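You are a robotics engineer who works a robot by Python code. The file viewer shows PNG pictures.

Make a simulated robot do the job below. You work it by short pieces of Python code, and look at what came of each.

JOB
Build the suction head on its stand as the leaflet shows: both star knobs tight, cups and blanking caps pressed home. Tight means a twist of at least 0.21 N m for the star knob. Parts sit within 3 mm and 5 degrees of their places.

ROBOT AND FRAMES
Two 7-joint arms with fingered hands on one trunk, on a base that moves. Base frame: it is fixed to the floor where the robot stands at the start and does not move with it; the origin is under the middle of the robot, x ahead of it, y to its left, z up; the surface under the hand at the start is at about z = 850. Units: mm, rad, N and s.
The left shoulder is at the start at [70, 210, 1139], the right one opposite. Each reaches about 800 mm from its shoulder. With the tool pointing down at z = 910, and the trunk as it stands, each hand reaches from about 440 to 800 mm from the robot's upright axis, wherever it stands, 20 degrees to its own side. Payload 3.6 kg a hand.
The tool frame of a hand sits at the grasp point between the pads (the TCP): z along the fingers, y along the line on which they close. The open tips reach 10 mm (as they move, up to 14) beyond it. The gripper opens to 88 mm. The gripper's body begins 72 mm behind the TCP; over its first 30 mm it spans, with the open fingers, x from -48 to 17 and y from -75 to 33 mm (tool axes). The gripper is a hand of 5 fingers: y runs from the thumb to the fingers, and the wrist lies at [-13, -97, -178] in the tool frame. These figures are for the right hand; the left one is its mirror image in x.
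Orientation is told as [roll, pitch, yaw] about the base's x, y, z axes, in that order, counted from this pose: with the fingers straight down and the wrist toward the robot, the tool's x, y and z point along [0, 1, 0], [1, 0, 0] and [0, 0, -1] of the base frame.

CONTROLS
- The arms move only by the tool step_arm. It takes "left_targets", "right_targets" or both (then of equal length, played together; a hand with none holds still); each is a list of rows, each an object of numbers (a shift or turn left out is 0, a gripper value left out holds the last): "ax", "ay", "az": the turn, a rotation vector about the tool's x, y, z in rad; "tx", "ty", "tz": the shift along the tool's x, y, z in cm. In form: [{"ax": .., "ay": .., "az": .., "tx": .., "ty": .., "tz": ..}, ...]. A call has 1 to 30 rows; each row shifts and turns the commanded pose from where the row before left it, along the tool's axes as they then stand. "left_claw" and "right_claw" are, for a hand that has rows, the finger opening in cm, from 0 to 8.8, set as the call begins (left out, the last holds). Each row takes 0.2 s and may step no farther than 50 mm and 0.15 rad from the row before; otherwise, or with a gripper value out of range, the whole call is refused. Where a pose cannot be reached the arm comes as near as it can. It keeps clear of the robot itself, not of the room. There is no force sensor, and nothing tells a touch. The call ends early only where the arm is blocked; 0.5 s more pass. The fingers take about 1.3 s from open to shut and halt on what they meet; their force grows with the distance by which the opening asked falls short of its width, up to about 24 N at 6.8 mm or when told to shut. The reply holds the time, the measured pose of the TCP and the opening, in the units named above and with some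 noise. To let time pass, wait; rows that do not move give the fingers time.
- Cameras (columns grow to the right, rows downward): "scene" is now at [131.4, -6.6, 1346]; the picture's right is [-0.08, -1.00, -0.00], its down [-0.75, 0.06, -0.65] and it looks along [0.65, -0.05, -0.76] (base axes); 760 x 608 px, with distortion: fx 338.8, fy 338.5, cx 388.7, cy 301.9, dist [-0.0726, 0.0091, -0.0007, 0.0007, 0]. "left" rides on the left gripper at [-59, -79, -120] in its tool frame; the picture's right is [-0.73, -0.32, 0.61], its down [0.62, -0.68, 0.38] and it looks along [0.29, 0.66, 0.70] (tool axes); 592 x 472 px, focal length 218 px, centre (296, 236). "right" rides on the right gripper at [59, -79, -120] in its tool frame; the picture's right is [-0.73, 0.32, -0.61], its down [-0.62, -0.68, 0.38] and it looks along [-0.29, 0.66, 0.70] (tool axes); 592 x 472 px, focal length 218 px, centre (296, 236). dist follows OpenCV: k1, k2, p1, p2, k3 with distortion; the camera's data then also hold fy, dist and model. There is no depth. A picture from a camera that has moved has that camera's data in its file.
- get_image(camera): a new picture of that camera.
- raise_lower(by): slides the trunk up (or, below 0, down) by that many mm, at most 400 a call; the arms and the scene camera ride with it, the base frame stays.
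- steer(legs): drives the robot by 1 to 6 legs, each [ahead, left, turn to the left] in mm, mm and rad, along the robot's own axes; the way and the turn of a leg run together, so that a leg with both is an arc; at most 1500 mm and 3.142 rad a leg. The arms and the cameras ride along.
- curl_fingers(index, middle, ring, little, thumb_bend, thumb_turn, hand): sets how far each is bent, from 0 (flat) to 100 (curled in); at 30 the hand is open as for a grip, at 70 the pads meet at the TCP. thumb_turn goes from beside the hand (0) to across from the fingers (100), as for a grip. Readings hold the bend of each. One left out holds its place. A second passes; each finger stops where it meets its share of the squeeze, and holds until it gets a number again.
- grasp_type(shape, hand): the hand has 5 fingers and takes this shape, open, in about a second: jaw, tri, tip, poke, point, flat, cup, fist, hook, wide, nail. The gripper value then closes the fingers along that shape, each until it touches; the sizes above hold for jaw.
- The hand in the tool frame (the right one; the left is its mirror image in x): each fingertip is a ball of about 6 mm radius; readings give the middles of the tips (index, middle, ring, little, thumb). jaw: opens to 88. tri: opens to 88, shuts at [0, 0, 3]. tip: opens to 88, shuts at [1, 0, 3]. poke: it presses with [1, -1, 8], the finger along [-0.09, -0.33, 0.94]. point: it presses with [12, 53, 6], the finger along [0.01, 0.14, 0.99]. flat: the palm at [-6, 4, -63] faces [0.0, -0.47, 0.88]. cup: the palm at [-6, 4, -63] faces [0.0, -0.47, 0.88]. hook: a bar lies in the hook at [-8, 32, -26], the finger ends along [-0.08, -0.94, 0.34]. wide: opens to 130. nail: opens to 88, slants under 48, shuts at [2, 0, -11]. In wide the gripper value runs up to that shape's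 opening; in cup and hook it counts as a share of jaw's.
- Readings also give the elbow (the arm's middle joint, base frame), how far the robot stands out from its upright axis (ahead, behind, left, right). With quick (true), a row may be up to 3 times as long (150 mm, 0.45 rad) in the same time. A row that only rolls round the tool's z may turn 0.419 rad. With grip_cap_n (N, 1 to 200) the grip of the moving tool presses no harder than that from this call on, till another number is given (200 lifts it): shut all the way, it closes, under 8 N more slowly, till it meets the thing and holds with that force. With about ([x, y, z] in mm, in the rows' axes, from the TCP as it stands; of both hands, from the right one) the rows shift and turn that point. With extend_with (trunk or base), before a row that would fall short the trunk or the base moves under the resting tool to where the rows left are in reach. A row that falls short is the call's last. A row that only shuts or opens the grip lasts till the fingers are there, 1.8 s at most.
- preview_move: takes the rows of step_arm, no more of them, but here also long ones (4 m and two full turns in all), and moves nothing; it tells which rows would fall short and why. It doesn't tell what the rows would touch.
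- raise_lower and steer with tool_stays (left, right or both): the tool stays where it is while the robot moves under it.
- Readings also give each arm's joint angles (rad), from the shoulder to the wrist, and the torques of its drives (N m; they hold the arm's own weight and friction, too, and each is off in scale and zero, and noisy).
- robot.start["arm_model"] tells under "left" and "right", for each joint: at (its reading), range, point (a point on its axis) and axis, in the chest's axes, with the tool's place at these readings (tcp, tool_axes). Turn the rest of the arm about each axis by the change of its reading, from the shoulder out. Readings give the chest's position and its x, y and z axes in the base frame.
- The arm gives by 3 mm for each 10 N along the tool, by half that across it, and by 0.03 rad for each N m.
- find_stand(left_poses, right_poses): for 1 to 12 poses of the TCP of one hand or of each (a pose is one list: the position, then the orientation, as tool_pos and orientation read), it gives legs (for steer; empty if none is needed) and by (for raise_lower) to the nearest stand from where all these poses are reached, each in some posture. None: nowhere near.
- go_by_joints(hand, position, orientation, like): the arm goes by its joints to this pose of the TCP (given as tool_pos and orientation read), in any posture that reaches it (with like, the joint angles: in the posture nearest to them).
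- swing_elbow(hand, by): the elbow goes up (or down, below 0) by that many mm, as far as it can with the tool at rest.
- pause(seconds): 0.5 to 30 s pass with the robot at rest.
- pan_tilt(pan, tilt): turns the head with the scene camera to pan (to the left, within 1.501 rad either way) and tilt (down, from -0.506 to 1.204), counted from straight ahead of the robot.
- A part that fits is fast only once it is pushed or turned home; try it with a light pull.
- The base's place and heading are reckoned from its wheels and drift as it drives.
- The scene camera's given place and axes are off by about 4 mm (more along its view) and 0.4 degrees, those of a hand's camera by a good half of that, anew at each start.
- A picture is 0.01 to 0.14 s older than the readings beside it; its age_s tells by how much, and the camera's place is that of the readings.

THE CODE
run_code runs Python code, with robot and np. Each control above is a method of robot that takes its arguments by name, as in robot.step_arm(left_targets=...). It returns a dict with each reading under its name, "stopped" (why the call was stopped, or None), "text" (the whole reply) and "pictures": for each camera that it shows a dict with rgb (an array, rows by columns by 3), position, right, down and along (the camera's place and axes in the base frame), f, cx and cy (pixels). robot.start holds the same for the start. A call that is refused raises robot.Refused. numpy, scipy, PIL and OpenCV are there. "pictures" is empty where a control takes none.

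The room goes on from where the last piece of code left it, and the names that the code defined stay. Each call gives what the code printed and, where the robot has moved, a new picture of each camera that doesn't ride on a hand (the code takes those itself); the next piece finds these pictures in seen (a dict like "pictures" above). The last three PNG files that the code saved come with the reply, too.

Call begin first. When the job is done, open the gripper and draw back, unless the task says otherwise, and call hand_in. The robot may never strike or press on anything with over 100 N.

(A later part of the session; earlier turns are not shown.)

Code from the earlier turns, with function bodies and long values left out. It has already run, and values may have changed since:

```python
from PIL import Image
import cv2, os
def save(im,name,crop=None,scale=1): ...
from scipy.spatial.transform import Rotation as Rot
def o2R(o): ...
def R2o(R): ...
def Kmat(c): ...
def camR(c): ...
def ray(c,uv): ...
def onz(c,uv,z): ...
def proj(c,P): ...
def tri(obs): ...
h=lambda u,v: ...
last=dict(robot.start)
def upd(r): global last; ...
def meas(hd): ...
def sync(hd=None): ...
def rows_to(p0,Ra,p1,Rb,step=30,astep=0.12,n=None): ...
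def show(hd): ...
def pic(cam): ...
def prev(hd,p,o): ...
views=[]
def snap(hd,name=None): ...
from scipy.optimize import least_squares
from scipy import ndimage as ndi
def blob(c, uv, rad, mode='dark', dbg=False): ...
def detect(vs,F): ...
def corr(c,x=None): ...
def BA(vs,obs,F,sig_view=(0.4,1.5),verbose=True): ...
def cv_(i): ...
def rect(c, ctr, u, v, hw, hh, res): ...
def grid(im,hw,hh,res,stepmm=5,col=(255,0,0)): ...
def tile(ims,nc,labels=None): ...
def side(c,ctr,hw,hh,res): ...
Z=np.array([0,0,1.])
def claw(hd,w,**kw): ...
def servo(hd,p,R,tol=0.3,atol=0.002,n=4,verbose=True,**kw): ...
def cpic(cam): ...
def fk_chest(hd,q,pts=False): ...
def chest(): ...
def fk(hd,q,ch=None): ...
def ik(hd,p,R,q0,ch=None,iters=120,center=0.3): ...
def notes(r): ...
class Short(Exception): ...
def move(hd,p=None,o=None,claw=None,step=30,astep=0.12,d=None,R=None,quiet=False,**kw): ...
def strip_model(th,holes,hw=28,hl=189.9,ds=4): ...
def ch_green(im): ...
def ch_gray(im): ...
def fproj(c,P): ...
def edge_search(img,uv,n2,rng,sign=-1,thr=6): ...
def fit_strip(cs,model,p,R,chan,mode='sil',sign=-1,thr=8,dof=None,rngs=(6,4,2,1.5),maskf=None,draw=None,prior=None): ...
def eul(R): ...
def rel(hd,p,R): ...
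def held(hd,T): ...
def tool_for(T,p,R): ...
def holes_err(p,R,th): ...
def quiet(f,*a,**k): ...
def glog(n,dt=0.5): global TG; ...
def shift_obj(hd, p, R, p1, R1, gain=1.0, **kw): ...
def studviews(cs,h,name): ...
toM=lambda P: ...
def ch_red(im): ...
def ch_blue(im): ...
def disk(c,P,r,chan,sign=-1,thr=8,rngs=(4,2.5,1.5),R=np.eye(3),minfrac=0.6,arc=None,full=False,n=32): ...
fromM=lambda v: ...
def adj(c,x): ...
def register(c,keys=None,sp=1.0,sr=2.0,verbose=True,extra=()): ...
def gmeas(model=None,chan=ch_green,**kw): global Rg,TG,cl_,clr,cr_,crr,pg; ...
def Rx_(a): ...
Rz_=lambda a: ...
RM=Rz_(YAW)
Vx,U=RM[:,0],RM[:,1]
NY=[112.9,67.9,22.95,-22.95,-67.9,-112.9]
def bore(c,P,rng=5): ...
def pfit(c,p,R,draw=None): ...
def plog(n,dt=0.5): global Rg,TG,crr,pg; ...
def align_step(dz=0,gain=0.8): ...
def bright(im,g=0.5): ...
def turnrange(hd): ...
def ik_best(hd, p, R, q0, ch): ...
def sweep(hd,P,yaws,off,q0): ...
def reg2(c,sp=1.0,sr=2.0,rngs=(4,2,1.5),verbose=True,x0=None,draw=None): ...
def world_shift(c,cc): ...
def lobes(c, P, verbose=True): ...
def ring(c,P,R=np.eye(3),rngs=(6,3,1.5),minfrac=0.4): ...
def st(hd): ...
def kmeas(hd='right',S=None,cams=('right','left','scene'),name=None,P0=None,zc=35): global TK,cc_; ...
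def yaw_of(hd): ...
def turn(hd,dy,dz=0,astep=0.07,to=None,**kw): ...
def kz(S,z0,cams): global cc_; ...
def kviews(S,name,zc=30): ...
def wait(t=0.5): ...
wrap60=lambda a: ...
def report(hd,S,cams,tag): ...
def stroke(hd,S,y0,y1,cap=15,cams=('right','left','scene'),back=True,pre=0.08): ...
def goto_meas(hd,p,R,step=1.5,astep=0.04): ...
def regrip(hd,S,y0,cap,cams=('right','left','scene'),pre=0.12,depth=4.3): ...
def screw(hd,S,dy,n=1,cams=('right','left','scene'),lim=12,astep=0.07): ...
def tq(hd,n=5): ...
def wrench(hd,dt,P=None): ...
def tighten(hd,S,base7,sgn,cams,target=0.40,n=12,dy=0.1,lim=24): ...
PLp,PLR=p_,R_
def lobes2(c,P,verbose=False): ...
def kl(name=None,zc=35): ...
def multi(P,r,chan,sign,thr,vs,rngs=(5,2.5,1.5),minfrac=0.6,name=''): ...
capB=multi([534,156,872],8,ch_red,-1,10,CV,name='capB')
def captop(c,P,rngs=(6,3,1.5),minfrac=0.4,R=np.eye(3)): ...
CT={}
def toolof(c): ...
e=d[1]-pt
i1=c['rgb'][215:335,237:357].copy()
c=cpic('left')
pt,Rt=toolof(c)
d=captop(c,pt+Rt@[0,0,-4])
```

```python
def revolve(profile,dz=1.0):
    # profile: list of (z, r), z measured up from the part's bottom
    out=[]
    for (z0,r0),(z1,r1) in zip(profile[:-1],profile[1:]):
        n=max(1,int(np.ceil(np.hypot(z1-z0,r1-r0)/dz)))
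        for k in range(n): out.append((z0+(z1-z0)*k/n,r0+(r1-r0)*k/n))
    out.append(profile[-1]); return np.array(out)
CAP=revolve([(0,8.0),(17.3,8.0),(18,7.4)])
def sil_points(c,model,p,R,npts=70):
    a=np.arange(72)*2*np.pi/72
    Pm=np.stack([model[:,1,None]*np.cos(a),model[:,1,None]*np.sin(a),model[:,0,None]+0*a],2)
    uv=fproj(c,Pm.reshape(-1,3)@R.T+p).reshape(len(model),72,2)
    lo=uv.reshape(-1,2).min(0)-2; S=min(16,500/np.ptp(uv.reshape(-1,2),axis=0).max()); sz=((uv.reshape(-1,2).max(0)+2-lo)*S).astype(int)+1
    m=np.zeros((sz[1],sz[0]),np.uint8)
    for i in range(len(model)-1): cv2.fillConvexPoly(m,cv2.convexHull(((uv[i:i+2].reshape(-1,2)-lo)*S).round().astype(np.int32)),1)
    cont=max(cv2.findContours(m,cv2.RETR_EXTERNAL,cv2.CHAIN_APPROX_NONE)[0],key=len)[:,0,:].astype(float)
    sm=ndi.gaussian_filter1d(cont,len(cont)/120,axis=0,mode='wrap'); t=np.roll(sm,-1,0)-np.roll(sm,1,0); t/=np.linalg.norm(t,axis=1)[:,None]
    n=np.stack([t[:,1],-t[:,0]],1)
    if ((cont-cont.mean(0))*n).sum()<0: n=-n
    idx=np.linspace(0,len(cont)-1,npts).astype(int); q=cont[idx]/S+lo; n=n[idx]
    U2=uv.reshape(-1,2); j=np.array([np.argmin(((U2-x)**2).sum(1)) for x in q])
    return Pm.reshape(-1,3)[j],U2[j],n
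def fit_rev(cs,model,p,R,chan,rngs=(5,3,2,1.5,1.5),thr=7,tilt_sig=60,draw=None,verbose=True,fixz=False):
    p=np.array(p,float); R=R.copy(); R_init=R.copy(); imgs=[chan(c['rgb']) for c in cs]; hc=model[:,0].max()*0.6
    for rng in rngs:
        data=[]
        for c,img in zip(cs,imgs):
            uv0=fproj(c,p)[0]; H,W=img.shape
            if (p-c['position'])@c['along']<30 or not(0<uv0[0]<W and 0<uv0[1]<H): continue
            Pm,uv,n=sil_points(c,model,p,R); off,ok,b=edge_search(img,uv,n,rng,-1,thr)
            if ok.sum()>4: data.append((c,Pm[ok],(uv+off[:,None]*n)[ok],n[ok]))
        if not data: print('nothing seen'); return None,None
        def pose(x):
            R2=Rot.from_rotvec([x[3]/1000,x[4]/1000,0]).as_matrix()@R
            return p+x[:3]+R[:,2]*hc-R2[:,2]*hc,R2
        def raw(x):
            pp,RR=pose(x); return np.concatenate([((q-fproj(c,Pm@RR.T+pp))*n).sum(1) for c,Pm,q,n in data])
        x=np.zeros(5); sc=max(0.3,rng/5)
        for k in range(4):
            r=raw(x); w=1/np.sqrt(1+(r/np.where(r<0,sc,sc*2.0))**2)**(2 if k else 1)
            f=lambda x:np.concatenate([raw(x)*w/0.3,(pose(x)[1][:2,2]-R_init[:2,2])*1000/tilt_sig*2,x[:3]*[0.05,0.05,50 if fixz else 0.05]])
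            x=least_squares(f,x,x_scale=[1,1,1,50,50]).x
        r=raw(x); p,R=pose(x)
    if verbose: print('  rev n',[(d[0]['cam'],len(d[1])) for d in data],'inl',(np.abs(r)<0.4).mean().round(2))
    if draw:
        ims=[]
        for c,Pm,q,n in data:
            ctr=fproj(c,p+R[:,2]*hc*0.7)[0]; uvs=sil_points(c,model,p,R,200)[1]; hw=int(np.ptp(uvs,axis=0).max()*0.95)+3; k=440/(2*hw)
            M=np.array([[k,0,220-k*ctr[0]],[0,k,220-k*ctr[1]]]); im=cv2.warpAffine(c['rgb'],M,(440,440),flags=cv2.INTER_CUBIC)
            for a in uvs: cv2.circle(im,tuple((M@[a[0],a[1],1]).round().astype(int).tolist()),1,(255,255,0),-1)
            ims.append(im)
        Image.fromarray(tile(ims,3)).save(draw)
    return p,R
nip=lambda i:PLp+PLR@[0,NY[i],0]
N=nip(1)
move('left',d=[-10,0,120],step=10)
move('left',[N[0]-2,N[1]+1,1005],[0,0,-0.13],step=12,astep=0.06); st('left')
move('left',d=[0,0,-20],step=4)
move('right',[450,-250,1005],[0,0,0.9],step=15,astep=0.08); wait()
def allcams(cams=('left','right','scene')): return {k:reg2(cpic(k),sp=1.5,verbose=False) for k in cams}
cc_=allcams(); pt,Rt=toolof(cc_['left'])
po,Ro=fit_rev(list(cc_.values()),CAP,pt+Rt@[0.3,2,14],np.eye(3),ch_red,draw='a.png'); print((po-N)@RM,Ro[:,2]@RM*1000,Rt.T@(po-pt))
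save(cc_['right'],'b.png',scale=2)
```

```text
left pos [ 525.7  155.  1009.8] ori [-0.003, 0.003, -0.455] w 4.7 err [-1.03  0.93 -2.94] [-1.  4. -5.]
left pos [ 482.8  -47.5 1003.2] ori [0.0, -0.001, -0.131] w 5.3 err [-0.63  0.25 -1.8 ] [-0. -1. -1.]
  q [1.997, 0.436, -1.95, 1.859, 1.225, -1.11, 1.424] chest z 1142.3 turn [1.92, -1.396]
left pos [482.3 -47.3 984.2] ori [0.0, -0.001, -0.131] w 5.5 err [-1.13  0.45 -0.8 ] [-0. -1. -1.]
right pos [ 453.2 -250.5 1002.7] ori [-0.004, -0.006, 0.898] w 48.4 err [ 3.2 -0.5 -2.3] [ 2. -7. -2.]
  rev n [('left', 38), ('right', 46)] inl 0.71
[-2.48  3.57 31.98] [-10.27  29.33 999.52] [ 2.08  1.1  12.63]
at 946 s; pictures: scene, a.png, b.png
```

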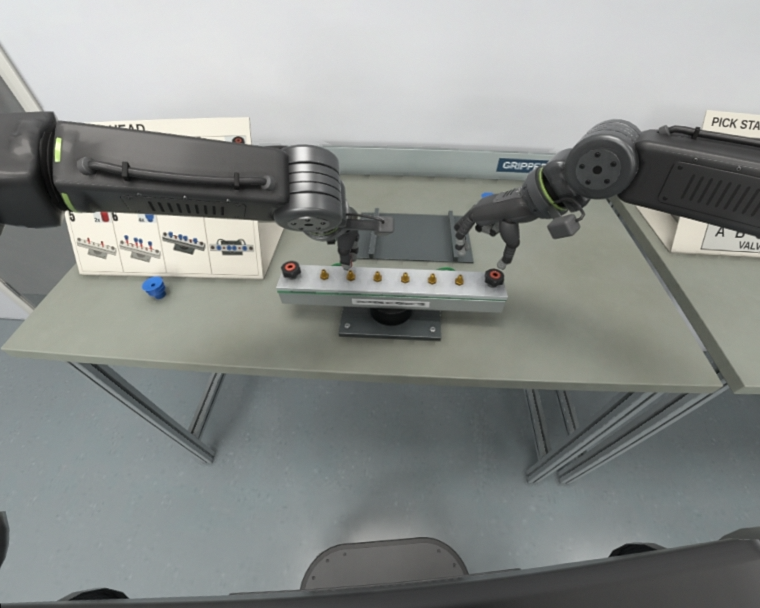

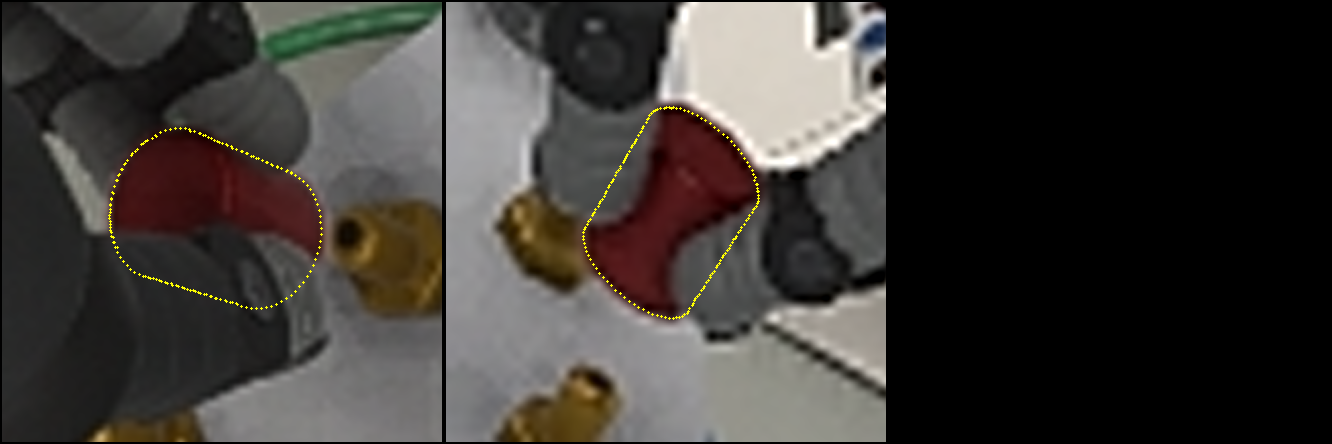

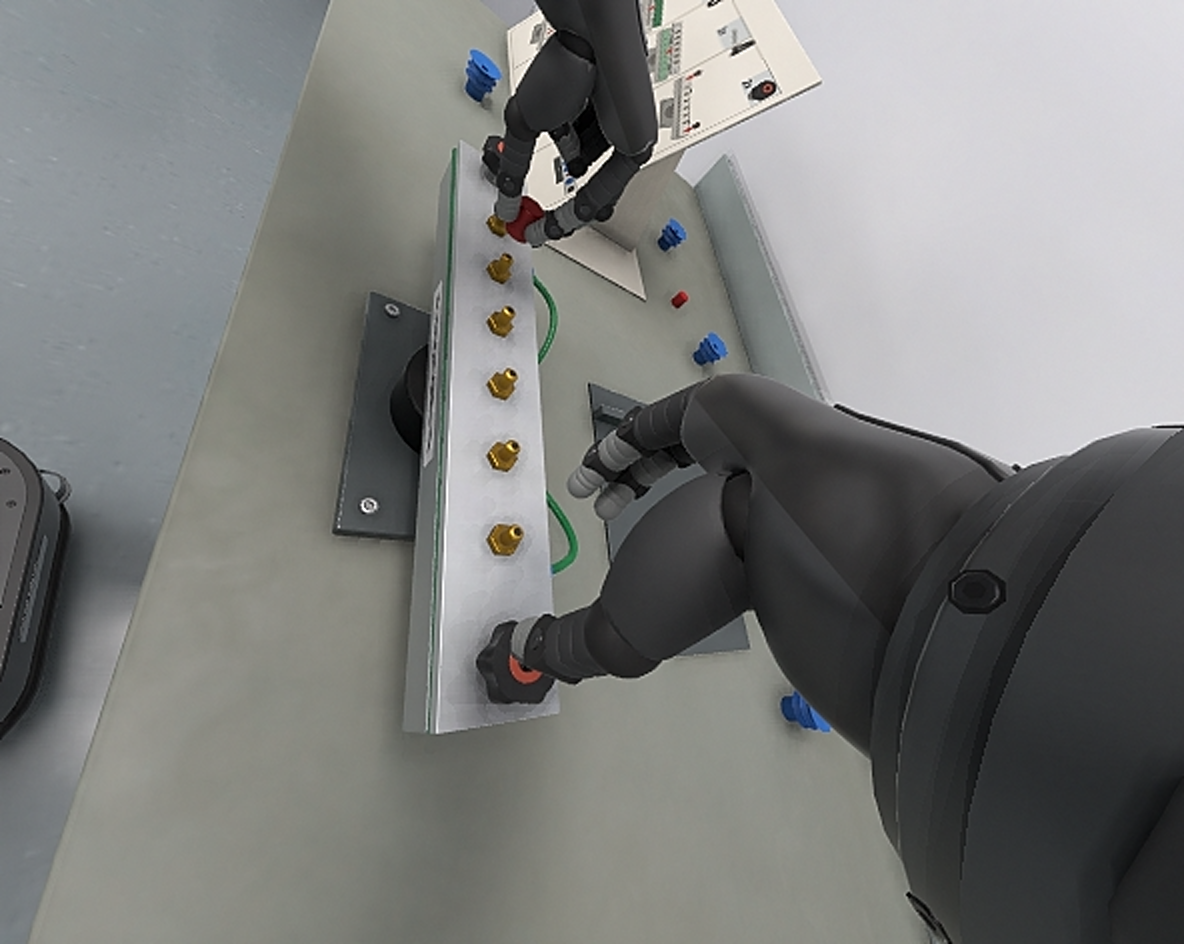

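```python
def omeas(hd,model,chan,N,cams=('left','right','scene'),draw='a.png',**kw):
    global po,Ro,TO,cc_
    cc_=allcams(cams); pt,Rt=toolof(cc_[hd])
    ax=Rt@TO[1]; R=Rot.from_rotvec(np.cross(Z,ax)).as_matrix()
    po,Ro=fit_rev(list(cc_.values()),model,pt+Rt@TO[0],R,chan,draw=draw,verbose=False,**kw)
    TO=(Rt.T@(po-pt),Rt.T@Ro[:,2])
    print('  part',(po-N)@RM,'tilt',(Ro[:,2]@RM*1000)[:2].round(0),'in tool',TO[0],'tq',last[hd+'_joint torques'])
    return (po-N)
def ocorrect(hd,N,z,gain=1.0,tg=0.7,step=2.0):
    dR=Rot.from_rotvec(np.cross(Ro[:,2],Z)*tg).as_matrix(); e=po-N
    shift_obj(hd,po,np.eye(3),po+[-e[0]*gain,-e[1]*gain,z-e[2]],dR,step=step,astep=0.02,quiet=True)
TO=(Rt.T@(po-pt),Rt.T@Ro[:,2])
ocorrect('left',N,20.5,tg=0.5); wait(); e=omeas('left',CAP,ch_red,N,rngs=(3,2,1.5,1.5))
for i in range(3):
    if np.hypot(e[0],e[1])<0.5: break
    ocorrect('left',N,20,gain=0.8,tg=0); e=omeas('left',CAP,ch_red,N,rngs=(3,2,1.5,1.5))
```

```text
part [ 1.27 -0.12 19.85] tilt [15.  4.] in tool [ 1.84  1.71 12.92] tq [16.13, -0.42, 5.24, -0.86, -0.44, 0.12, 0.03]
  part [ 0.31 -0.59 20.61] tilt [ 7. 15.] in tool [ 1.36  1.49 12.49] tq [16.43, 0.1, 5.49, -0.62, -0.5, 0.03, 0.03]
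  part [-0.72 -0.29 20.33] tilt [10. 10.] in tool [ 1.32  1.3  12.38] tq [15.3, -0.07, 5.19, -0.52, -0.53, 0.07, 0.05]
  part [ 0.21  0.11 19.39] tilt [16. 16.] in tool [ 1.35  1.35 12.49] tq [15.37, -0.94, 4.99, -1.06, -0.48, 0.19, 0.0]
at 950 s; pictures: scene, a.png
```

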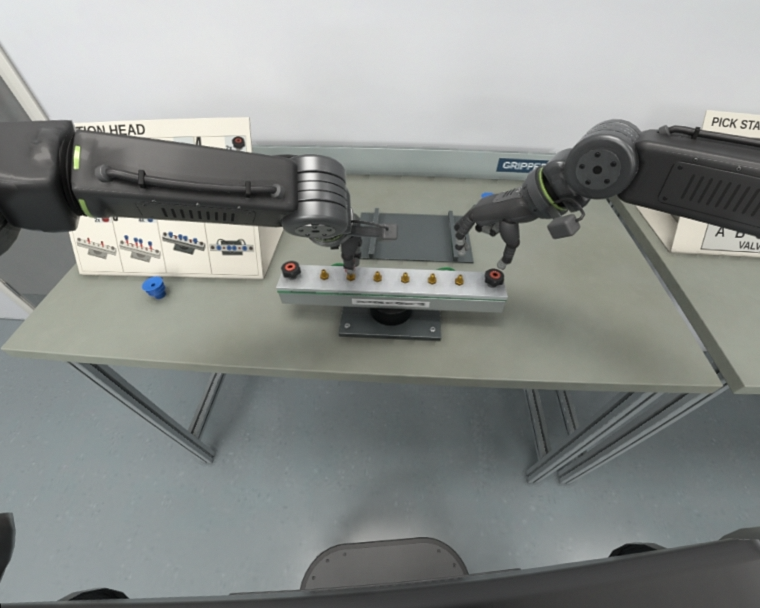

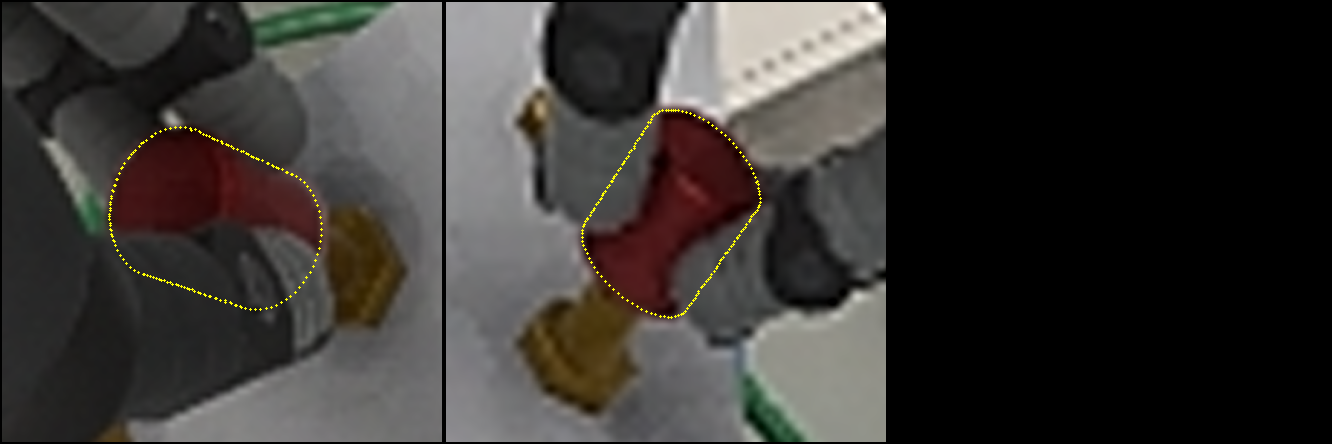

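```python
def push_on(hd,model,chan,N,n=8,dz=2.5,cams=('left','right','scene'),zmin=3.0):
    e=po-N; zp=e[2]
    for i in range(n):
        g=0.4 if e[2]>15 else 0
        move(hd,d=[-e[0]*g,-e[1]*g,-dz],step=0.9,quiet=True)
        e=omeas(hd,model,chan,N,cams=cams,rngs=(3,2,1.5,1.5))
        if zp-e[2]<0.9 or e[2]<zmin: break
        zp=e[2]
    return e
e=push_on('left',CAP,ch_red,N); print(last['left_fingertips'])
```

```text
part [ 0.75  0.18 16.94] tilt [15. 27.] in tool [ 1.83  1.51 12.51] tq [15.3, 0.05, 5.21, -0.5, -0.52, 0.17, 0.04]
  part [-0.07 -0.41 14.61] tilt [22. 31.] in tool [ 1.61  1.28 12.42] tq [15.34, 0.02, 5.15, -0.85, -0.51, 0.14, 0.0]
  part [ 0.78  1.04 14.05] tilt [51.  9.] in tool [ 2.69  2.24 11.51] tq [14.96, -0.45, 4.89, -0.09, -0.32, 0.14, 0.04]
[[-6.8, 5.4, 4.5], [6.3, 10.0, 3.1], [21.3, -3.5, -55.2], [30.0, -5.2, -59.4], [-1.0, -8.0, 1.4]]
at 953 s; pictures: scene, a.png
```

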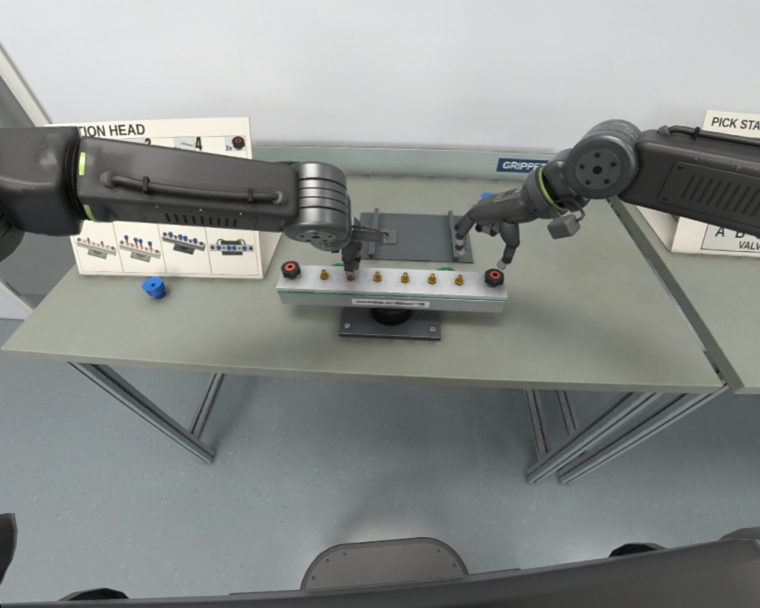

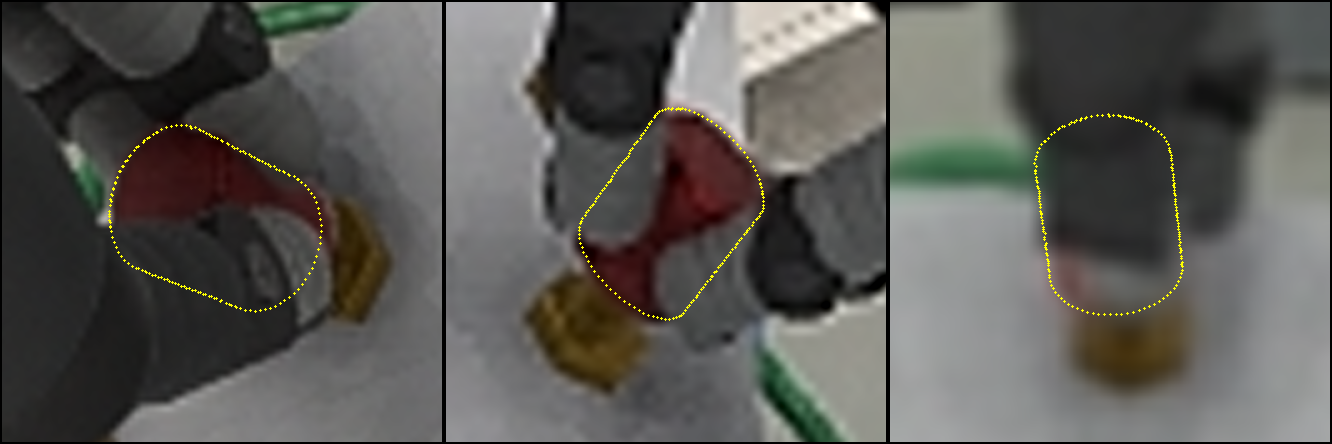

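```python
e=omeas('left',CAP,ch_red,N,cams=('left','right'),tilt_sig=400,rngs=(4,3,2,1.5,1.5))
def sideviews(N,zc,name,hw=25,hh=28,res=0.125):
    ims=[grid(bright(side(c,N+[0,0,zc],hw,hh,res)[0],0.6),hw,hh,res) for c in cc_.values()]
    Image.fromarray(tile(ims,3,list(cc_))).save(name)
sideviews(N,20,'b.png'); print(last['left_fingertips'])
```

```text
part [-0.63 -1.32 15.23] tilt [150. 182.] in tool [ 0.32  0.82 10.32] tq [14.96, -0.45, 4.89, -0.09, -0.32, 0.14, 0.04]
[[-6.8, 5.4, 4.5], [6.3, 10.0, 3.1], [21.3, -3.5, -55.2], [30.0, -5.2, -59.4], [-1.0, -8.0, 1.4]]
at 953 s; pictures: a.png, b.png
```

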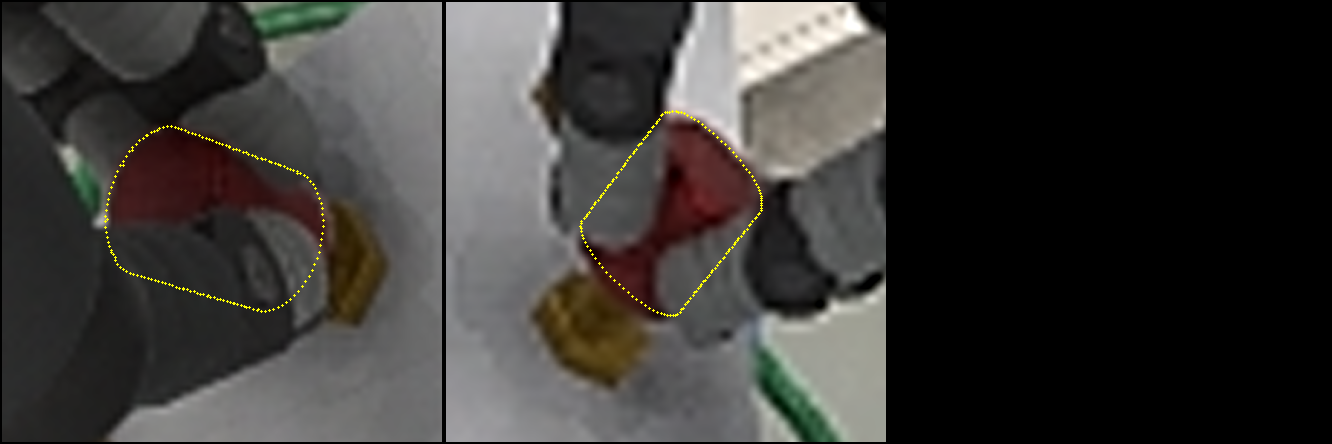

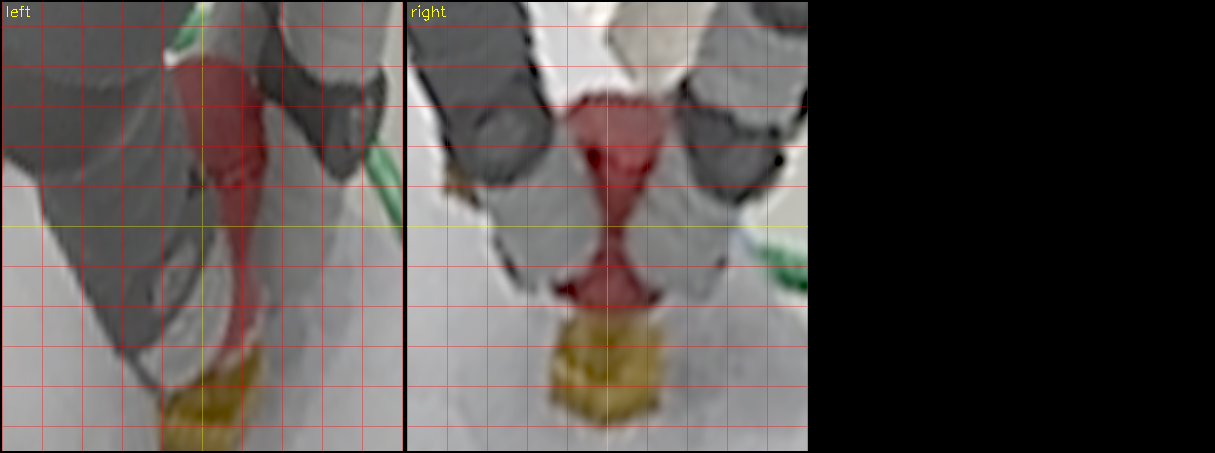

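```python
move('left',d=U*0.8-Vx*0.8+[0,0,-2.0],step=0.6,quiet=True)
cc_=allcams(); sideviews(N,20,'a.png'); print(last['left_fingertips'],last['left_joint torques'])
move('left',d=[0,0,-2.5],step=0.6,quiet=True)
cc_=allcams(); sideviews(N,20,'b.png'); print(last['left_fingertips'],last['left_joint torques']); print((toolof(cc_['left'])[0]-N)@RM)
```

```text
[[-7.2, 3.8, 3.2], [6.2, 11.4, 3.4], [21.3, -3.5, -55.2], [30.0, -5.2, -59.4], [-1.0, -8.0, 1.4]] [14.3, -0.26, 4.63, 0.15, 0.01, 0.02, 0.03]
[[-6.7, 3.1, 3.4], [7.7, 10.8, 3.1], [21.3, -3.5, -55.2], [30.0, -5.2, -59.4], [-2.4, -7.0, 1.4]] [15.47, 0.06, 4.16, -0.79, -0.18, -0.27, -0.07]
[-1.49 -1.71 21.12]
at 956 s; pictures: scene, a.png, b.png
```

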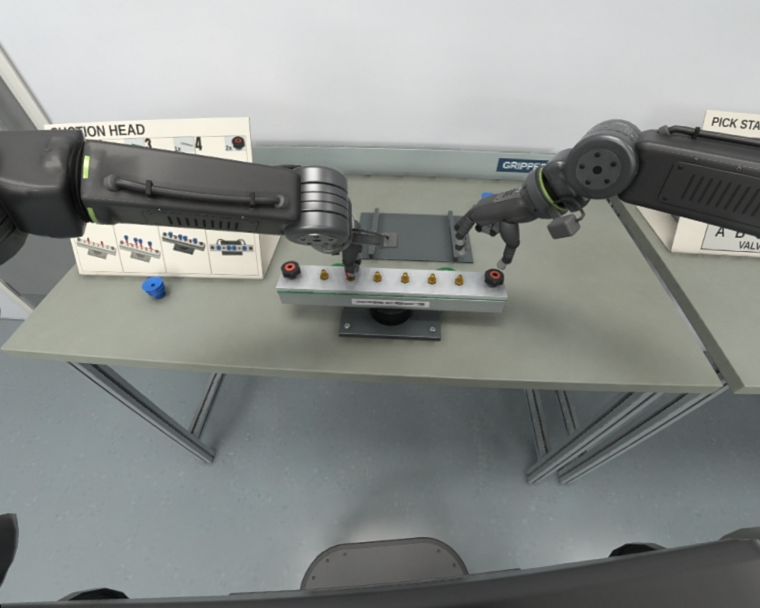

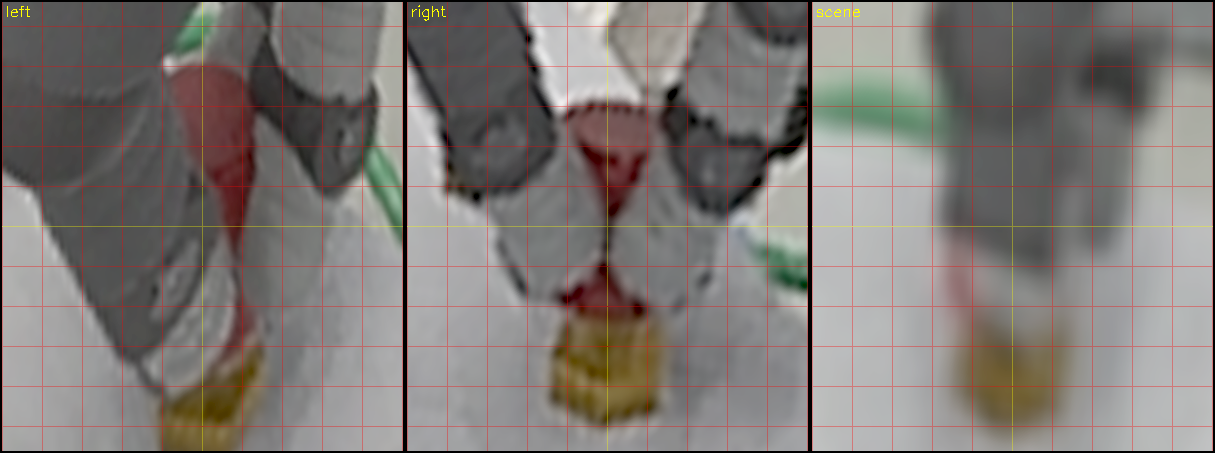

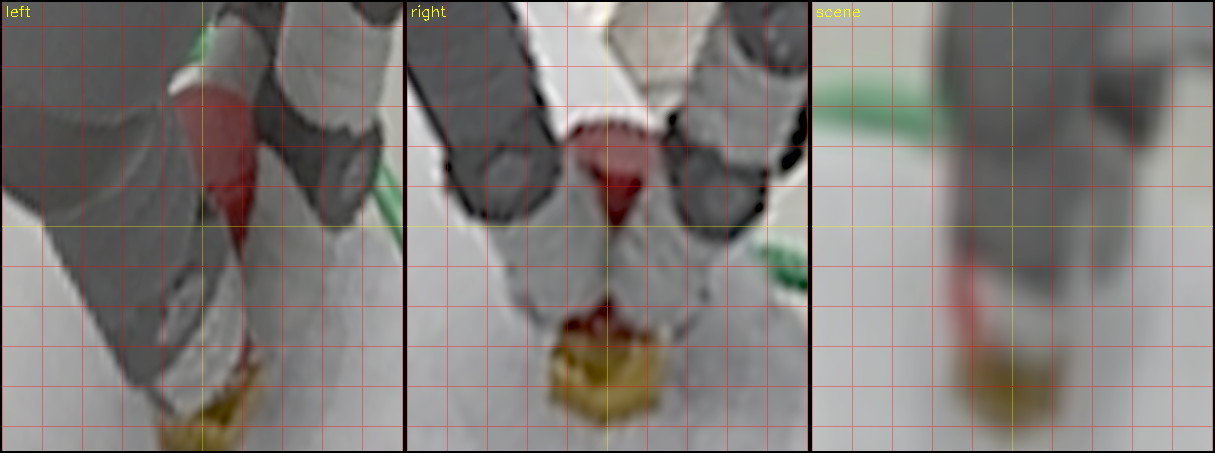

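```python
claw('left',34); wait()
move('left',d=[0,0,45],step=5); wait()
cc_=allcams(); po,Ro=fit_rev(list(cc_.values()),CAP,N+[0,0,10.5],np.eye(3),ch_red,tilt_sig=200,draw='a.png'); print((po-N)@RM,Ro[:,2]@RM*1000)
sideviews(N,20,'b.png')
```

```text
left pos [ 484.6  -48.8 1005.5] ori [0.017, 0.009, -0.132] w 34.9 err [ 0.79  1.3  -0.2 ] [ 3.  4. -2.]
  rev n [('left', 70), ('right', 63), ('scene', 70)] inl 0.81
[-0.47 -0.72  6.12] [ 55.54  48.61 997.27]
at 960 s; pictures: scene, a.png, b.png
```

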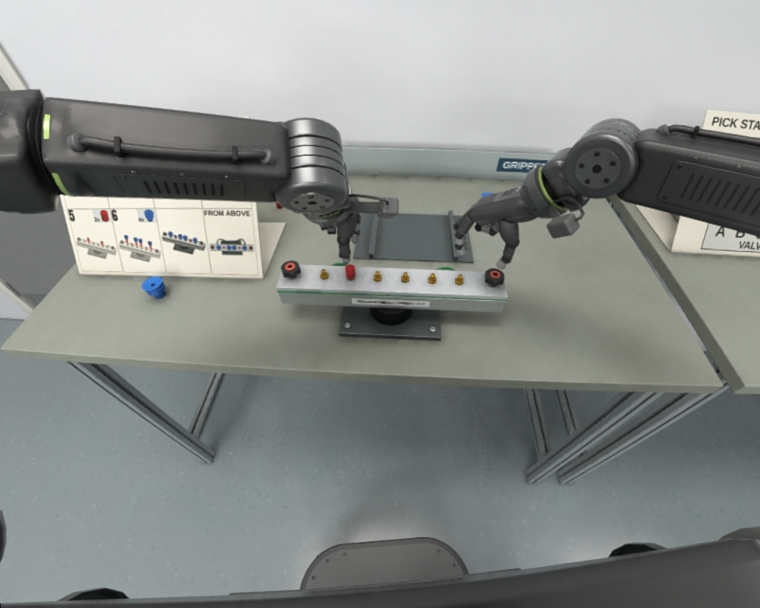

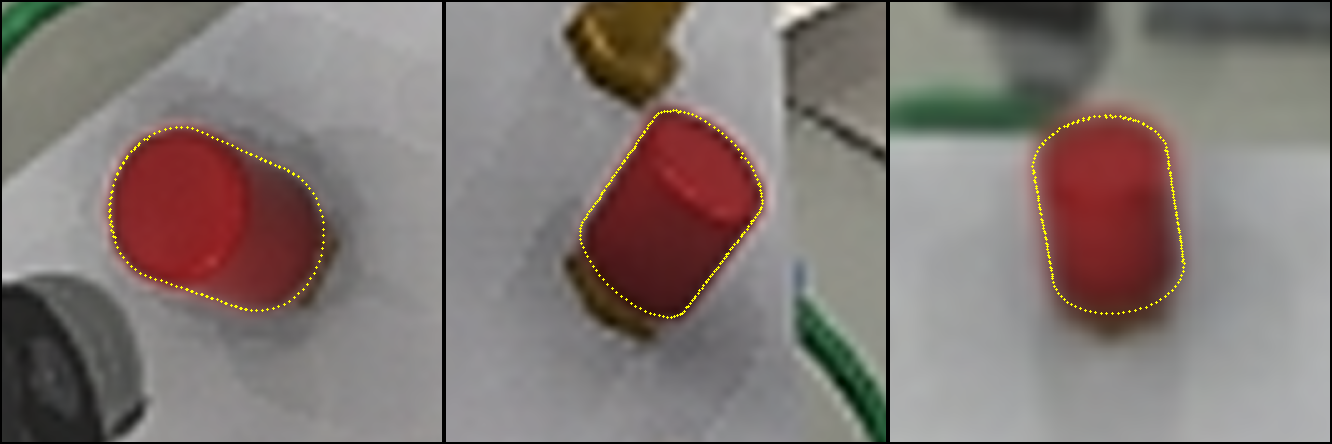

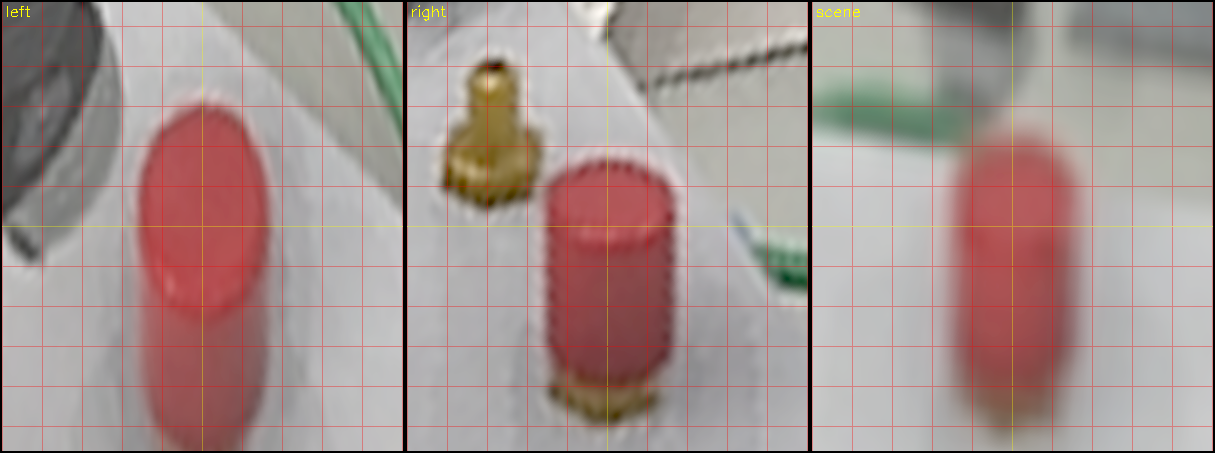

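```python
def topz(N,z0,r,chan,cs,thr=8):
    out={}
    for k,c in cs.items():
        d=disk(c,N+[0,0,z0],r,chan,-1,thr,rngs=(3,2,1.5),full=True,minfrac=0.5,arc=lambda Nn:(Nn[:,:2]@((N-c['position'])[:2]))>-0.2*np.linalg.norm((N-c['position'])[:2]),n=48)
        if d is None: continue
        o,v=ray(c,d[0]); t=((N-o)[:2]@v[:2])/(v[:2]@v[:2]); out[k]=(round(float(o[2]+t*v[2]-N[2]),2),round(float(d[2]),1))
    return out
def revz(N,z0,model,chan,cs):
    out={}
    for k,c in cs.items():
        img=chan(c['rgb']); z=z0
        for rng in (3,1.5):
            Pm,uv,n=sil_points(c,model,N+[0,0,z],np.eye(3),90); off,ok,b=edge_search(img,uv,n,rng,-1,7)
            dz=((fproj(c,Pm+N+[0,0,z+1])-uv)*n).sum(1); ok&=(np.abs(dz)>0.5*np.abs(dz).max())
            top=ok&(dz>0); bot=ok&(dz<0)
            zt=np.median(off[top]/dz[top]) if top.sum()>3 else np.nan; zb=np.median(off[bot]/dz[bot]) if bot.sum()>3 else np.nan
            res=(round(z+zt,2),round(z+zb,2))
            if np.isfinite(zt): z+=zt
        out[k]=tuple(float(x) for x in res)
    return out
print(revz(N,5.5,CAP,ch_red,cc_))
upd(robot.grasp_type(shape='poke',hand='left')); print(last['left_fingertips'],last['left_width'])
sync('left'); RL=o2R([0,0,-0.13])
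goto_meas('left',N+[0.5,1,45],RL,step=4); wait()
cc_=allcams(); pt,Rt=toolof(cc_['left']); tip=pt+Rt@np.array(last['left_fingertips'][0]); print((tip-N)@RM)
sideviews(N,35,'b.png',hw=30,hh=35,res=0.15); save(cc_['right'],'a.png',scale=2)
```

```text
{'left': (6.31, 4.91), 'right': (5.93, 4.78), 'scene': (6.4, 6.04)}
[[-2.0, 4.0, 4.3], [8.0, -1.5, -37.0], [20.7, -6.3, -41.8], [33.2, -7.1, -47.8], [-7.6, 1.8, -32.6]] 0.1
[-2.05 -0.75 42.84]
at 964 s; pictures: scene, b.png, a.png
```

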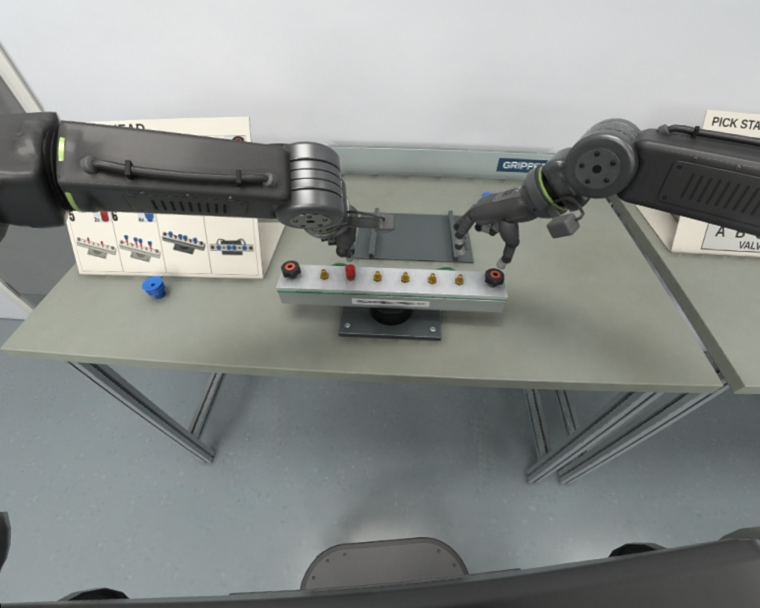

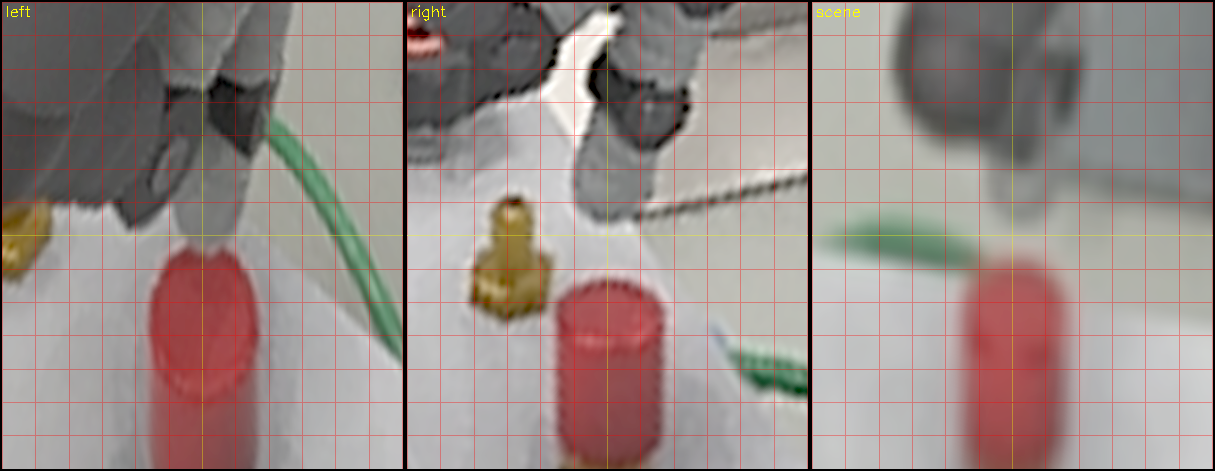

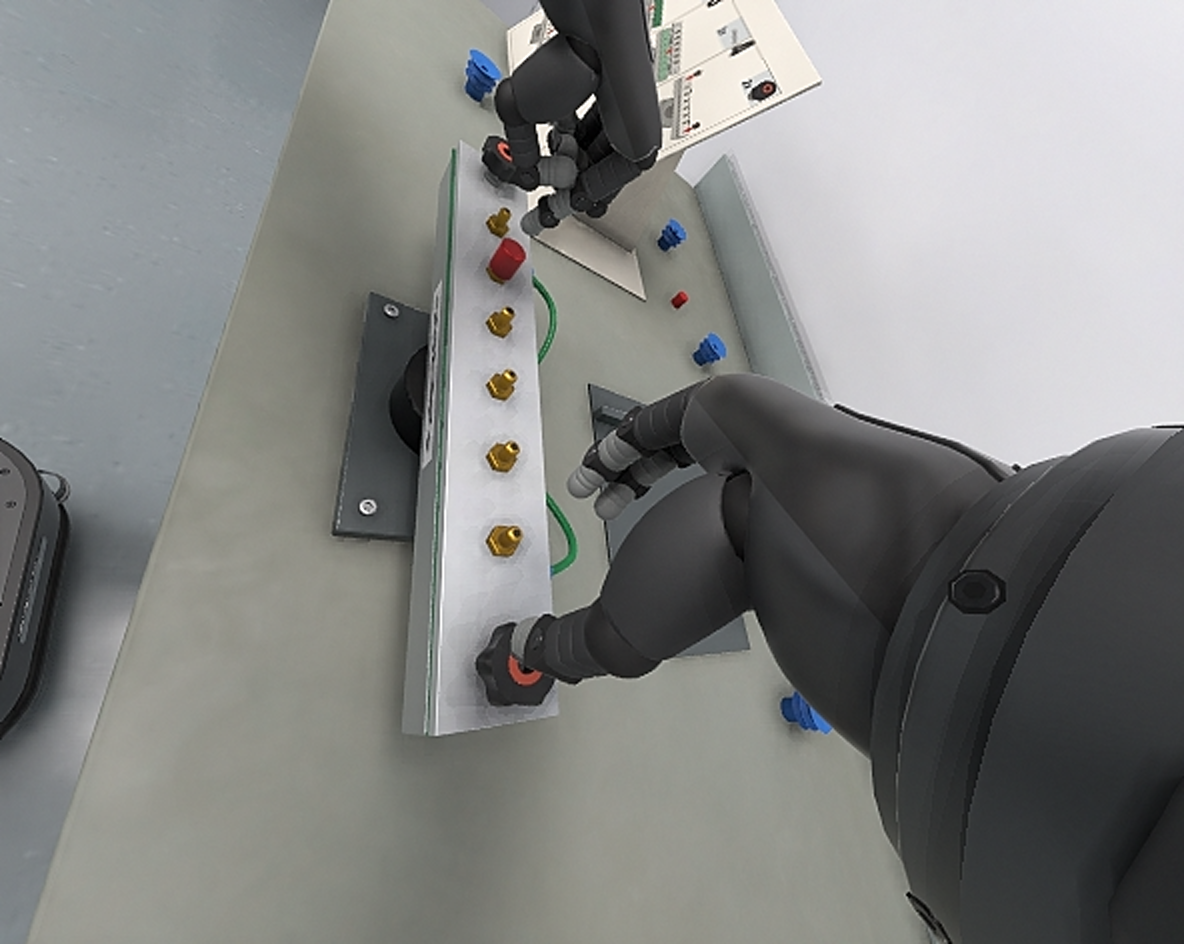

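```python
def fz(hd,T0):
    T=tq(hd,2).mean(0); x,s_=wrench2(hd,T-T0); return x
def wrench2(hd,dt):
    p,R,J=fk(hd,last[hd+'_joint angles'])
    A=np.array([np.cross(a,(p-o)/1000) for o,a in J]); sg=np.array([0.6,0.6,0.3,0.4,0.15,0.12,0.05])
    return np.linalg.lstsq(A/sg[:,None],dt/sg,rcond=None)[0],None
def press(hd,N,model,chan,z0,fmax=25,n=12,dz=2.0,obs=('right',)):
    T0=tq(hd,2).mean(0); z=z0
    for i in range(n):
        move(hd,d=[0,0,-dz],step=1,quiet=True); F_=fz(hd,T0); cs=allcams(obs); rz=revz(N,z,model,chan,cs)
        zz=[v[0] for v in rz.values() if np.isfinite(v[0])]
        print(i,'F',F_@RM,'tool z %.1f'%(meas(hd)[0][2]-N[2]),rz,'tip',last[hd+'_fingertips'][0])
        if -F_[2]>fmax: break
    return cs
move('left',d=U*1.3-Vx*0.5+[0,0,-11],step=2)
cs=press('left',N,CAP,ch_red,5.0,fmax=22)
cc_=allcams(); sideviews(N,20,'b.png')
```

```text
left pos [486.5 -45.8 972.2] ori [0.004, 0.003, -0.13] w 0.1 err [ 0.9   0.59 -1.1 ] [ 4.  2. -0.]
0 F [ 0.13  0.08 -0.04] tool z 30.8 {'right': (1.52, 2.12)} tip [-2.0, -1.4, 1.9]
1 F [-0.22  0.12 -3.36] tool z 30.6 {'right': (3.41, 1.99)} tip [-2.2, 0.3, 2.4]
2 F [ 0.3  -0.35 -8.56] tool z 30.7 {'right': (2.87, 1.74)} tip [-2.4, -0.1, 1.7]
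3 F [  0.84  -0.61 -13.39] tool z 30.8 {'right': (3.76, 1.88)} tip [-1.9, 0.4, 1.9]
4 F [ -2.58  -1.06 -16.56] tool z 31.2 {'right': (4.04, 1.72)} tip [-1.8, -1.4, 1.7]
5 F [ -2.35  -0.91 -19.31] tool z 31.1 {'right': (2.16, 1.57)} tip [-2.0, -1.6, 1.8]
6 F [  1.19  -1.76 -24.69] tool z 30.3 {'right': (2.81, 1.63)} tip [-1.8, -1.7, 2.7]
at 980 s; pictures: scene, b.png
```

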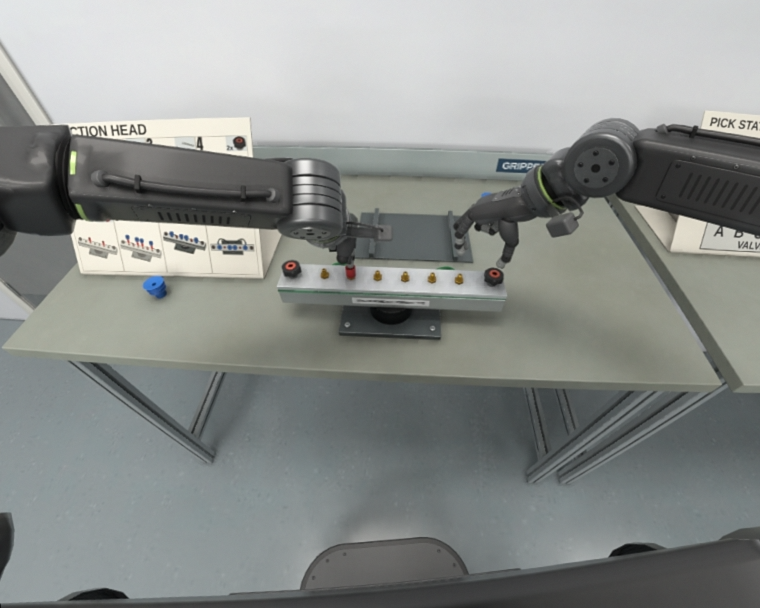

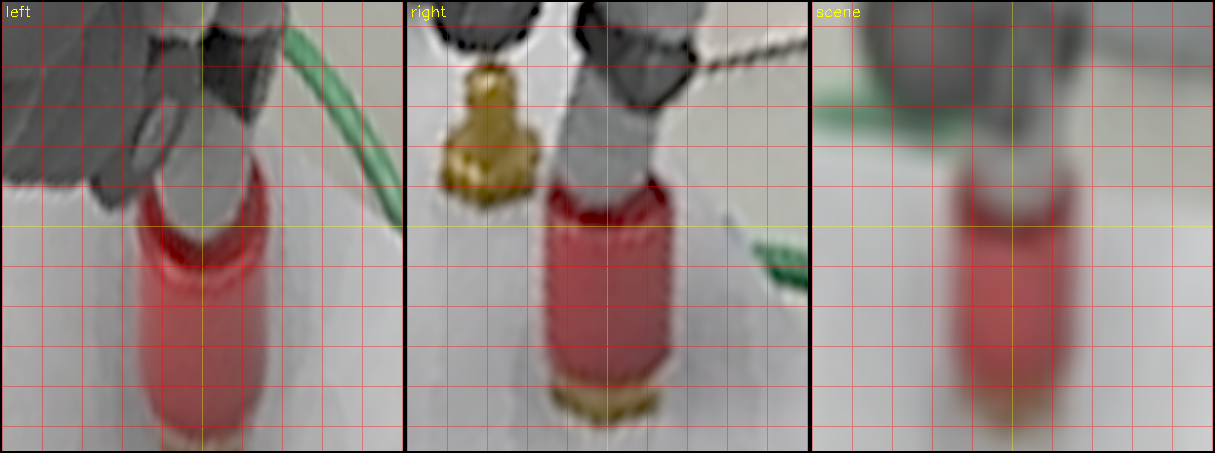

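```python
move('left',d=[0,0,14],step=2); move('left',d=[0,0,50],step=8); sync('left')
move('left',[470,60,1040],[0,0,-0.6],step=15,astep=0.08)
sync('right'); move('right',[375,-170,1010],[0,0,0.6],step=15,astep=0.08); st('right')
move('right',[375,-150,895],step=8); st('right'); wait()
c=reg2(cpic('right'),sp=1.5); save(c,'a.png',scale=2)
ims=[grid(bright(side(c,nip(i)+[0,0,10],15,18,0.07)[0],0.7),15,18,0.07,1) for i in (1,2,3)]
Image.fromarray(tile(ims,3)).save('b.png')
```

```text
left pos [486.5 -45.9 974.3] ori [0.002, -0.003, -0.132] w 0.1 err [0.9  0.49 1.  ] [ 2. -3. -2.]
left pos [ 485.2  -46.4 1022.6] ori [0.002, -0.003, -0.13] w 0.1 err [-0.4  -0.01 -0.7 ] [ 2. -3.  0.]
left pos [ 470.7   60.9 1040.6] ori [-0.004, -0.006, -0.597] w 0.1 err [0.7 0.9 0.6] [-7. -3.  3.]
right pos [ 374.7 -170.2 1009.8] ori [-0.002, 0.002, 0.605] w 48.4 err [-0.3 -0.2 -0.2] [-3.  1.  5.]
  q [2.142, 0.897, -2.018, 2.327, 1.309, -0.906, 0.948] chest z 1141.4 turn [2.443, -2.094]
right pos [ 374.2 -150.1  893.1] ori [-0.002, 0.002, 0.605] w 48.4 err [-0.8 -0.1 -1.9] [-3.  1.  5.]
  q [1.827, 0.784, -2.11, 2.295, 0.81, -0.855, 1.232] chest z 1138.8 turn [2.443, -0.524]
 reg right edges 101 0.09 ['sFL', 'n2'] [0.5 0.1] [ 1.3  -0.84  1.47 -0.75 -1.69 -0.69]
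at 992 s; pictures: scene, a.png, b.png
```

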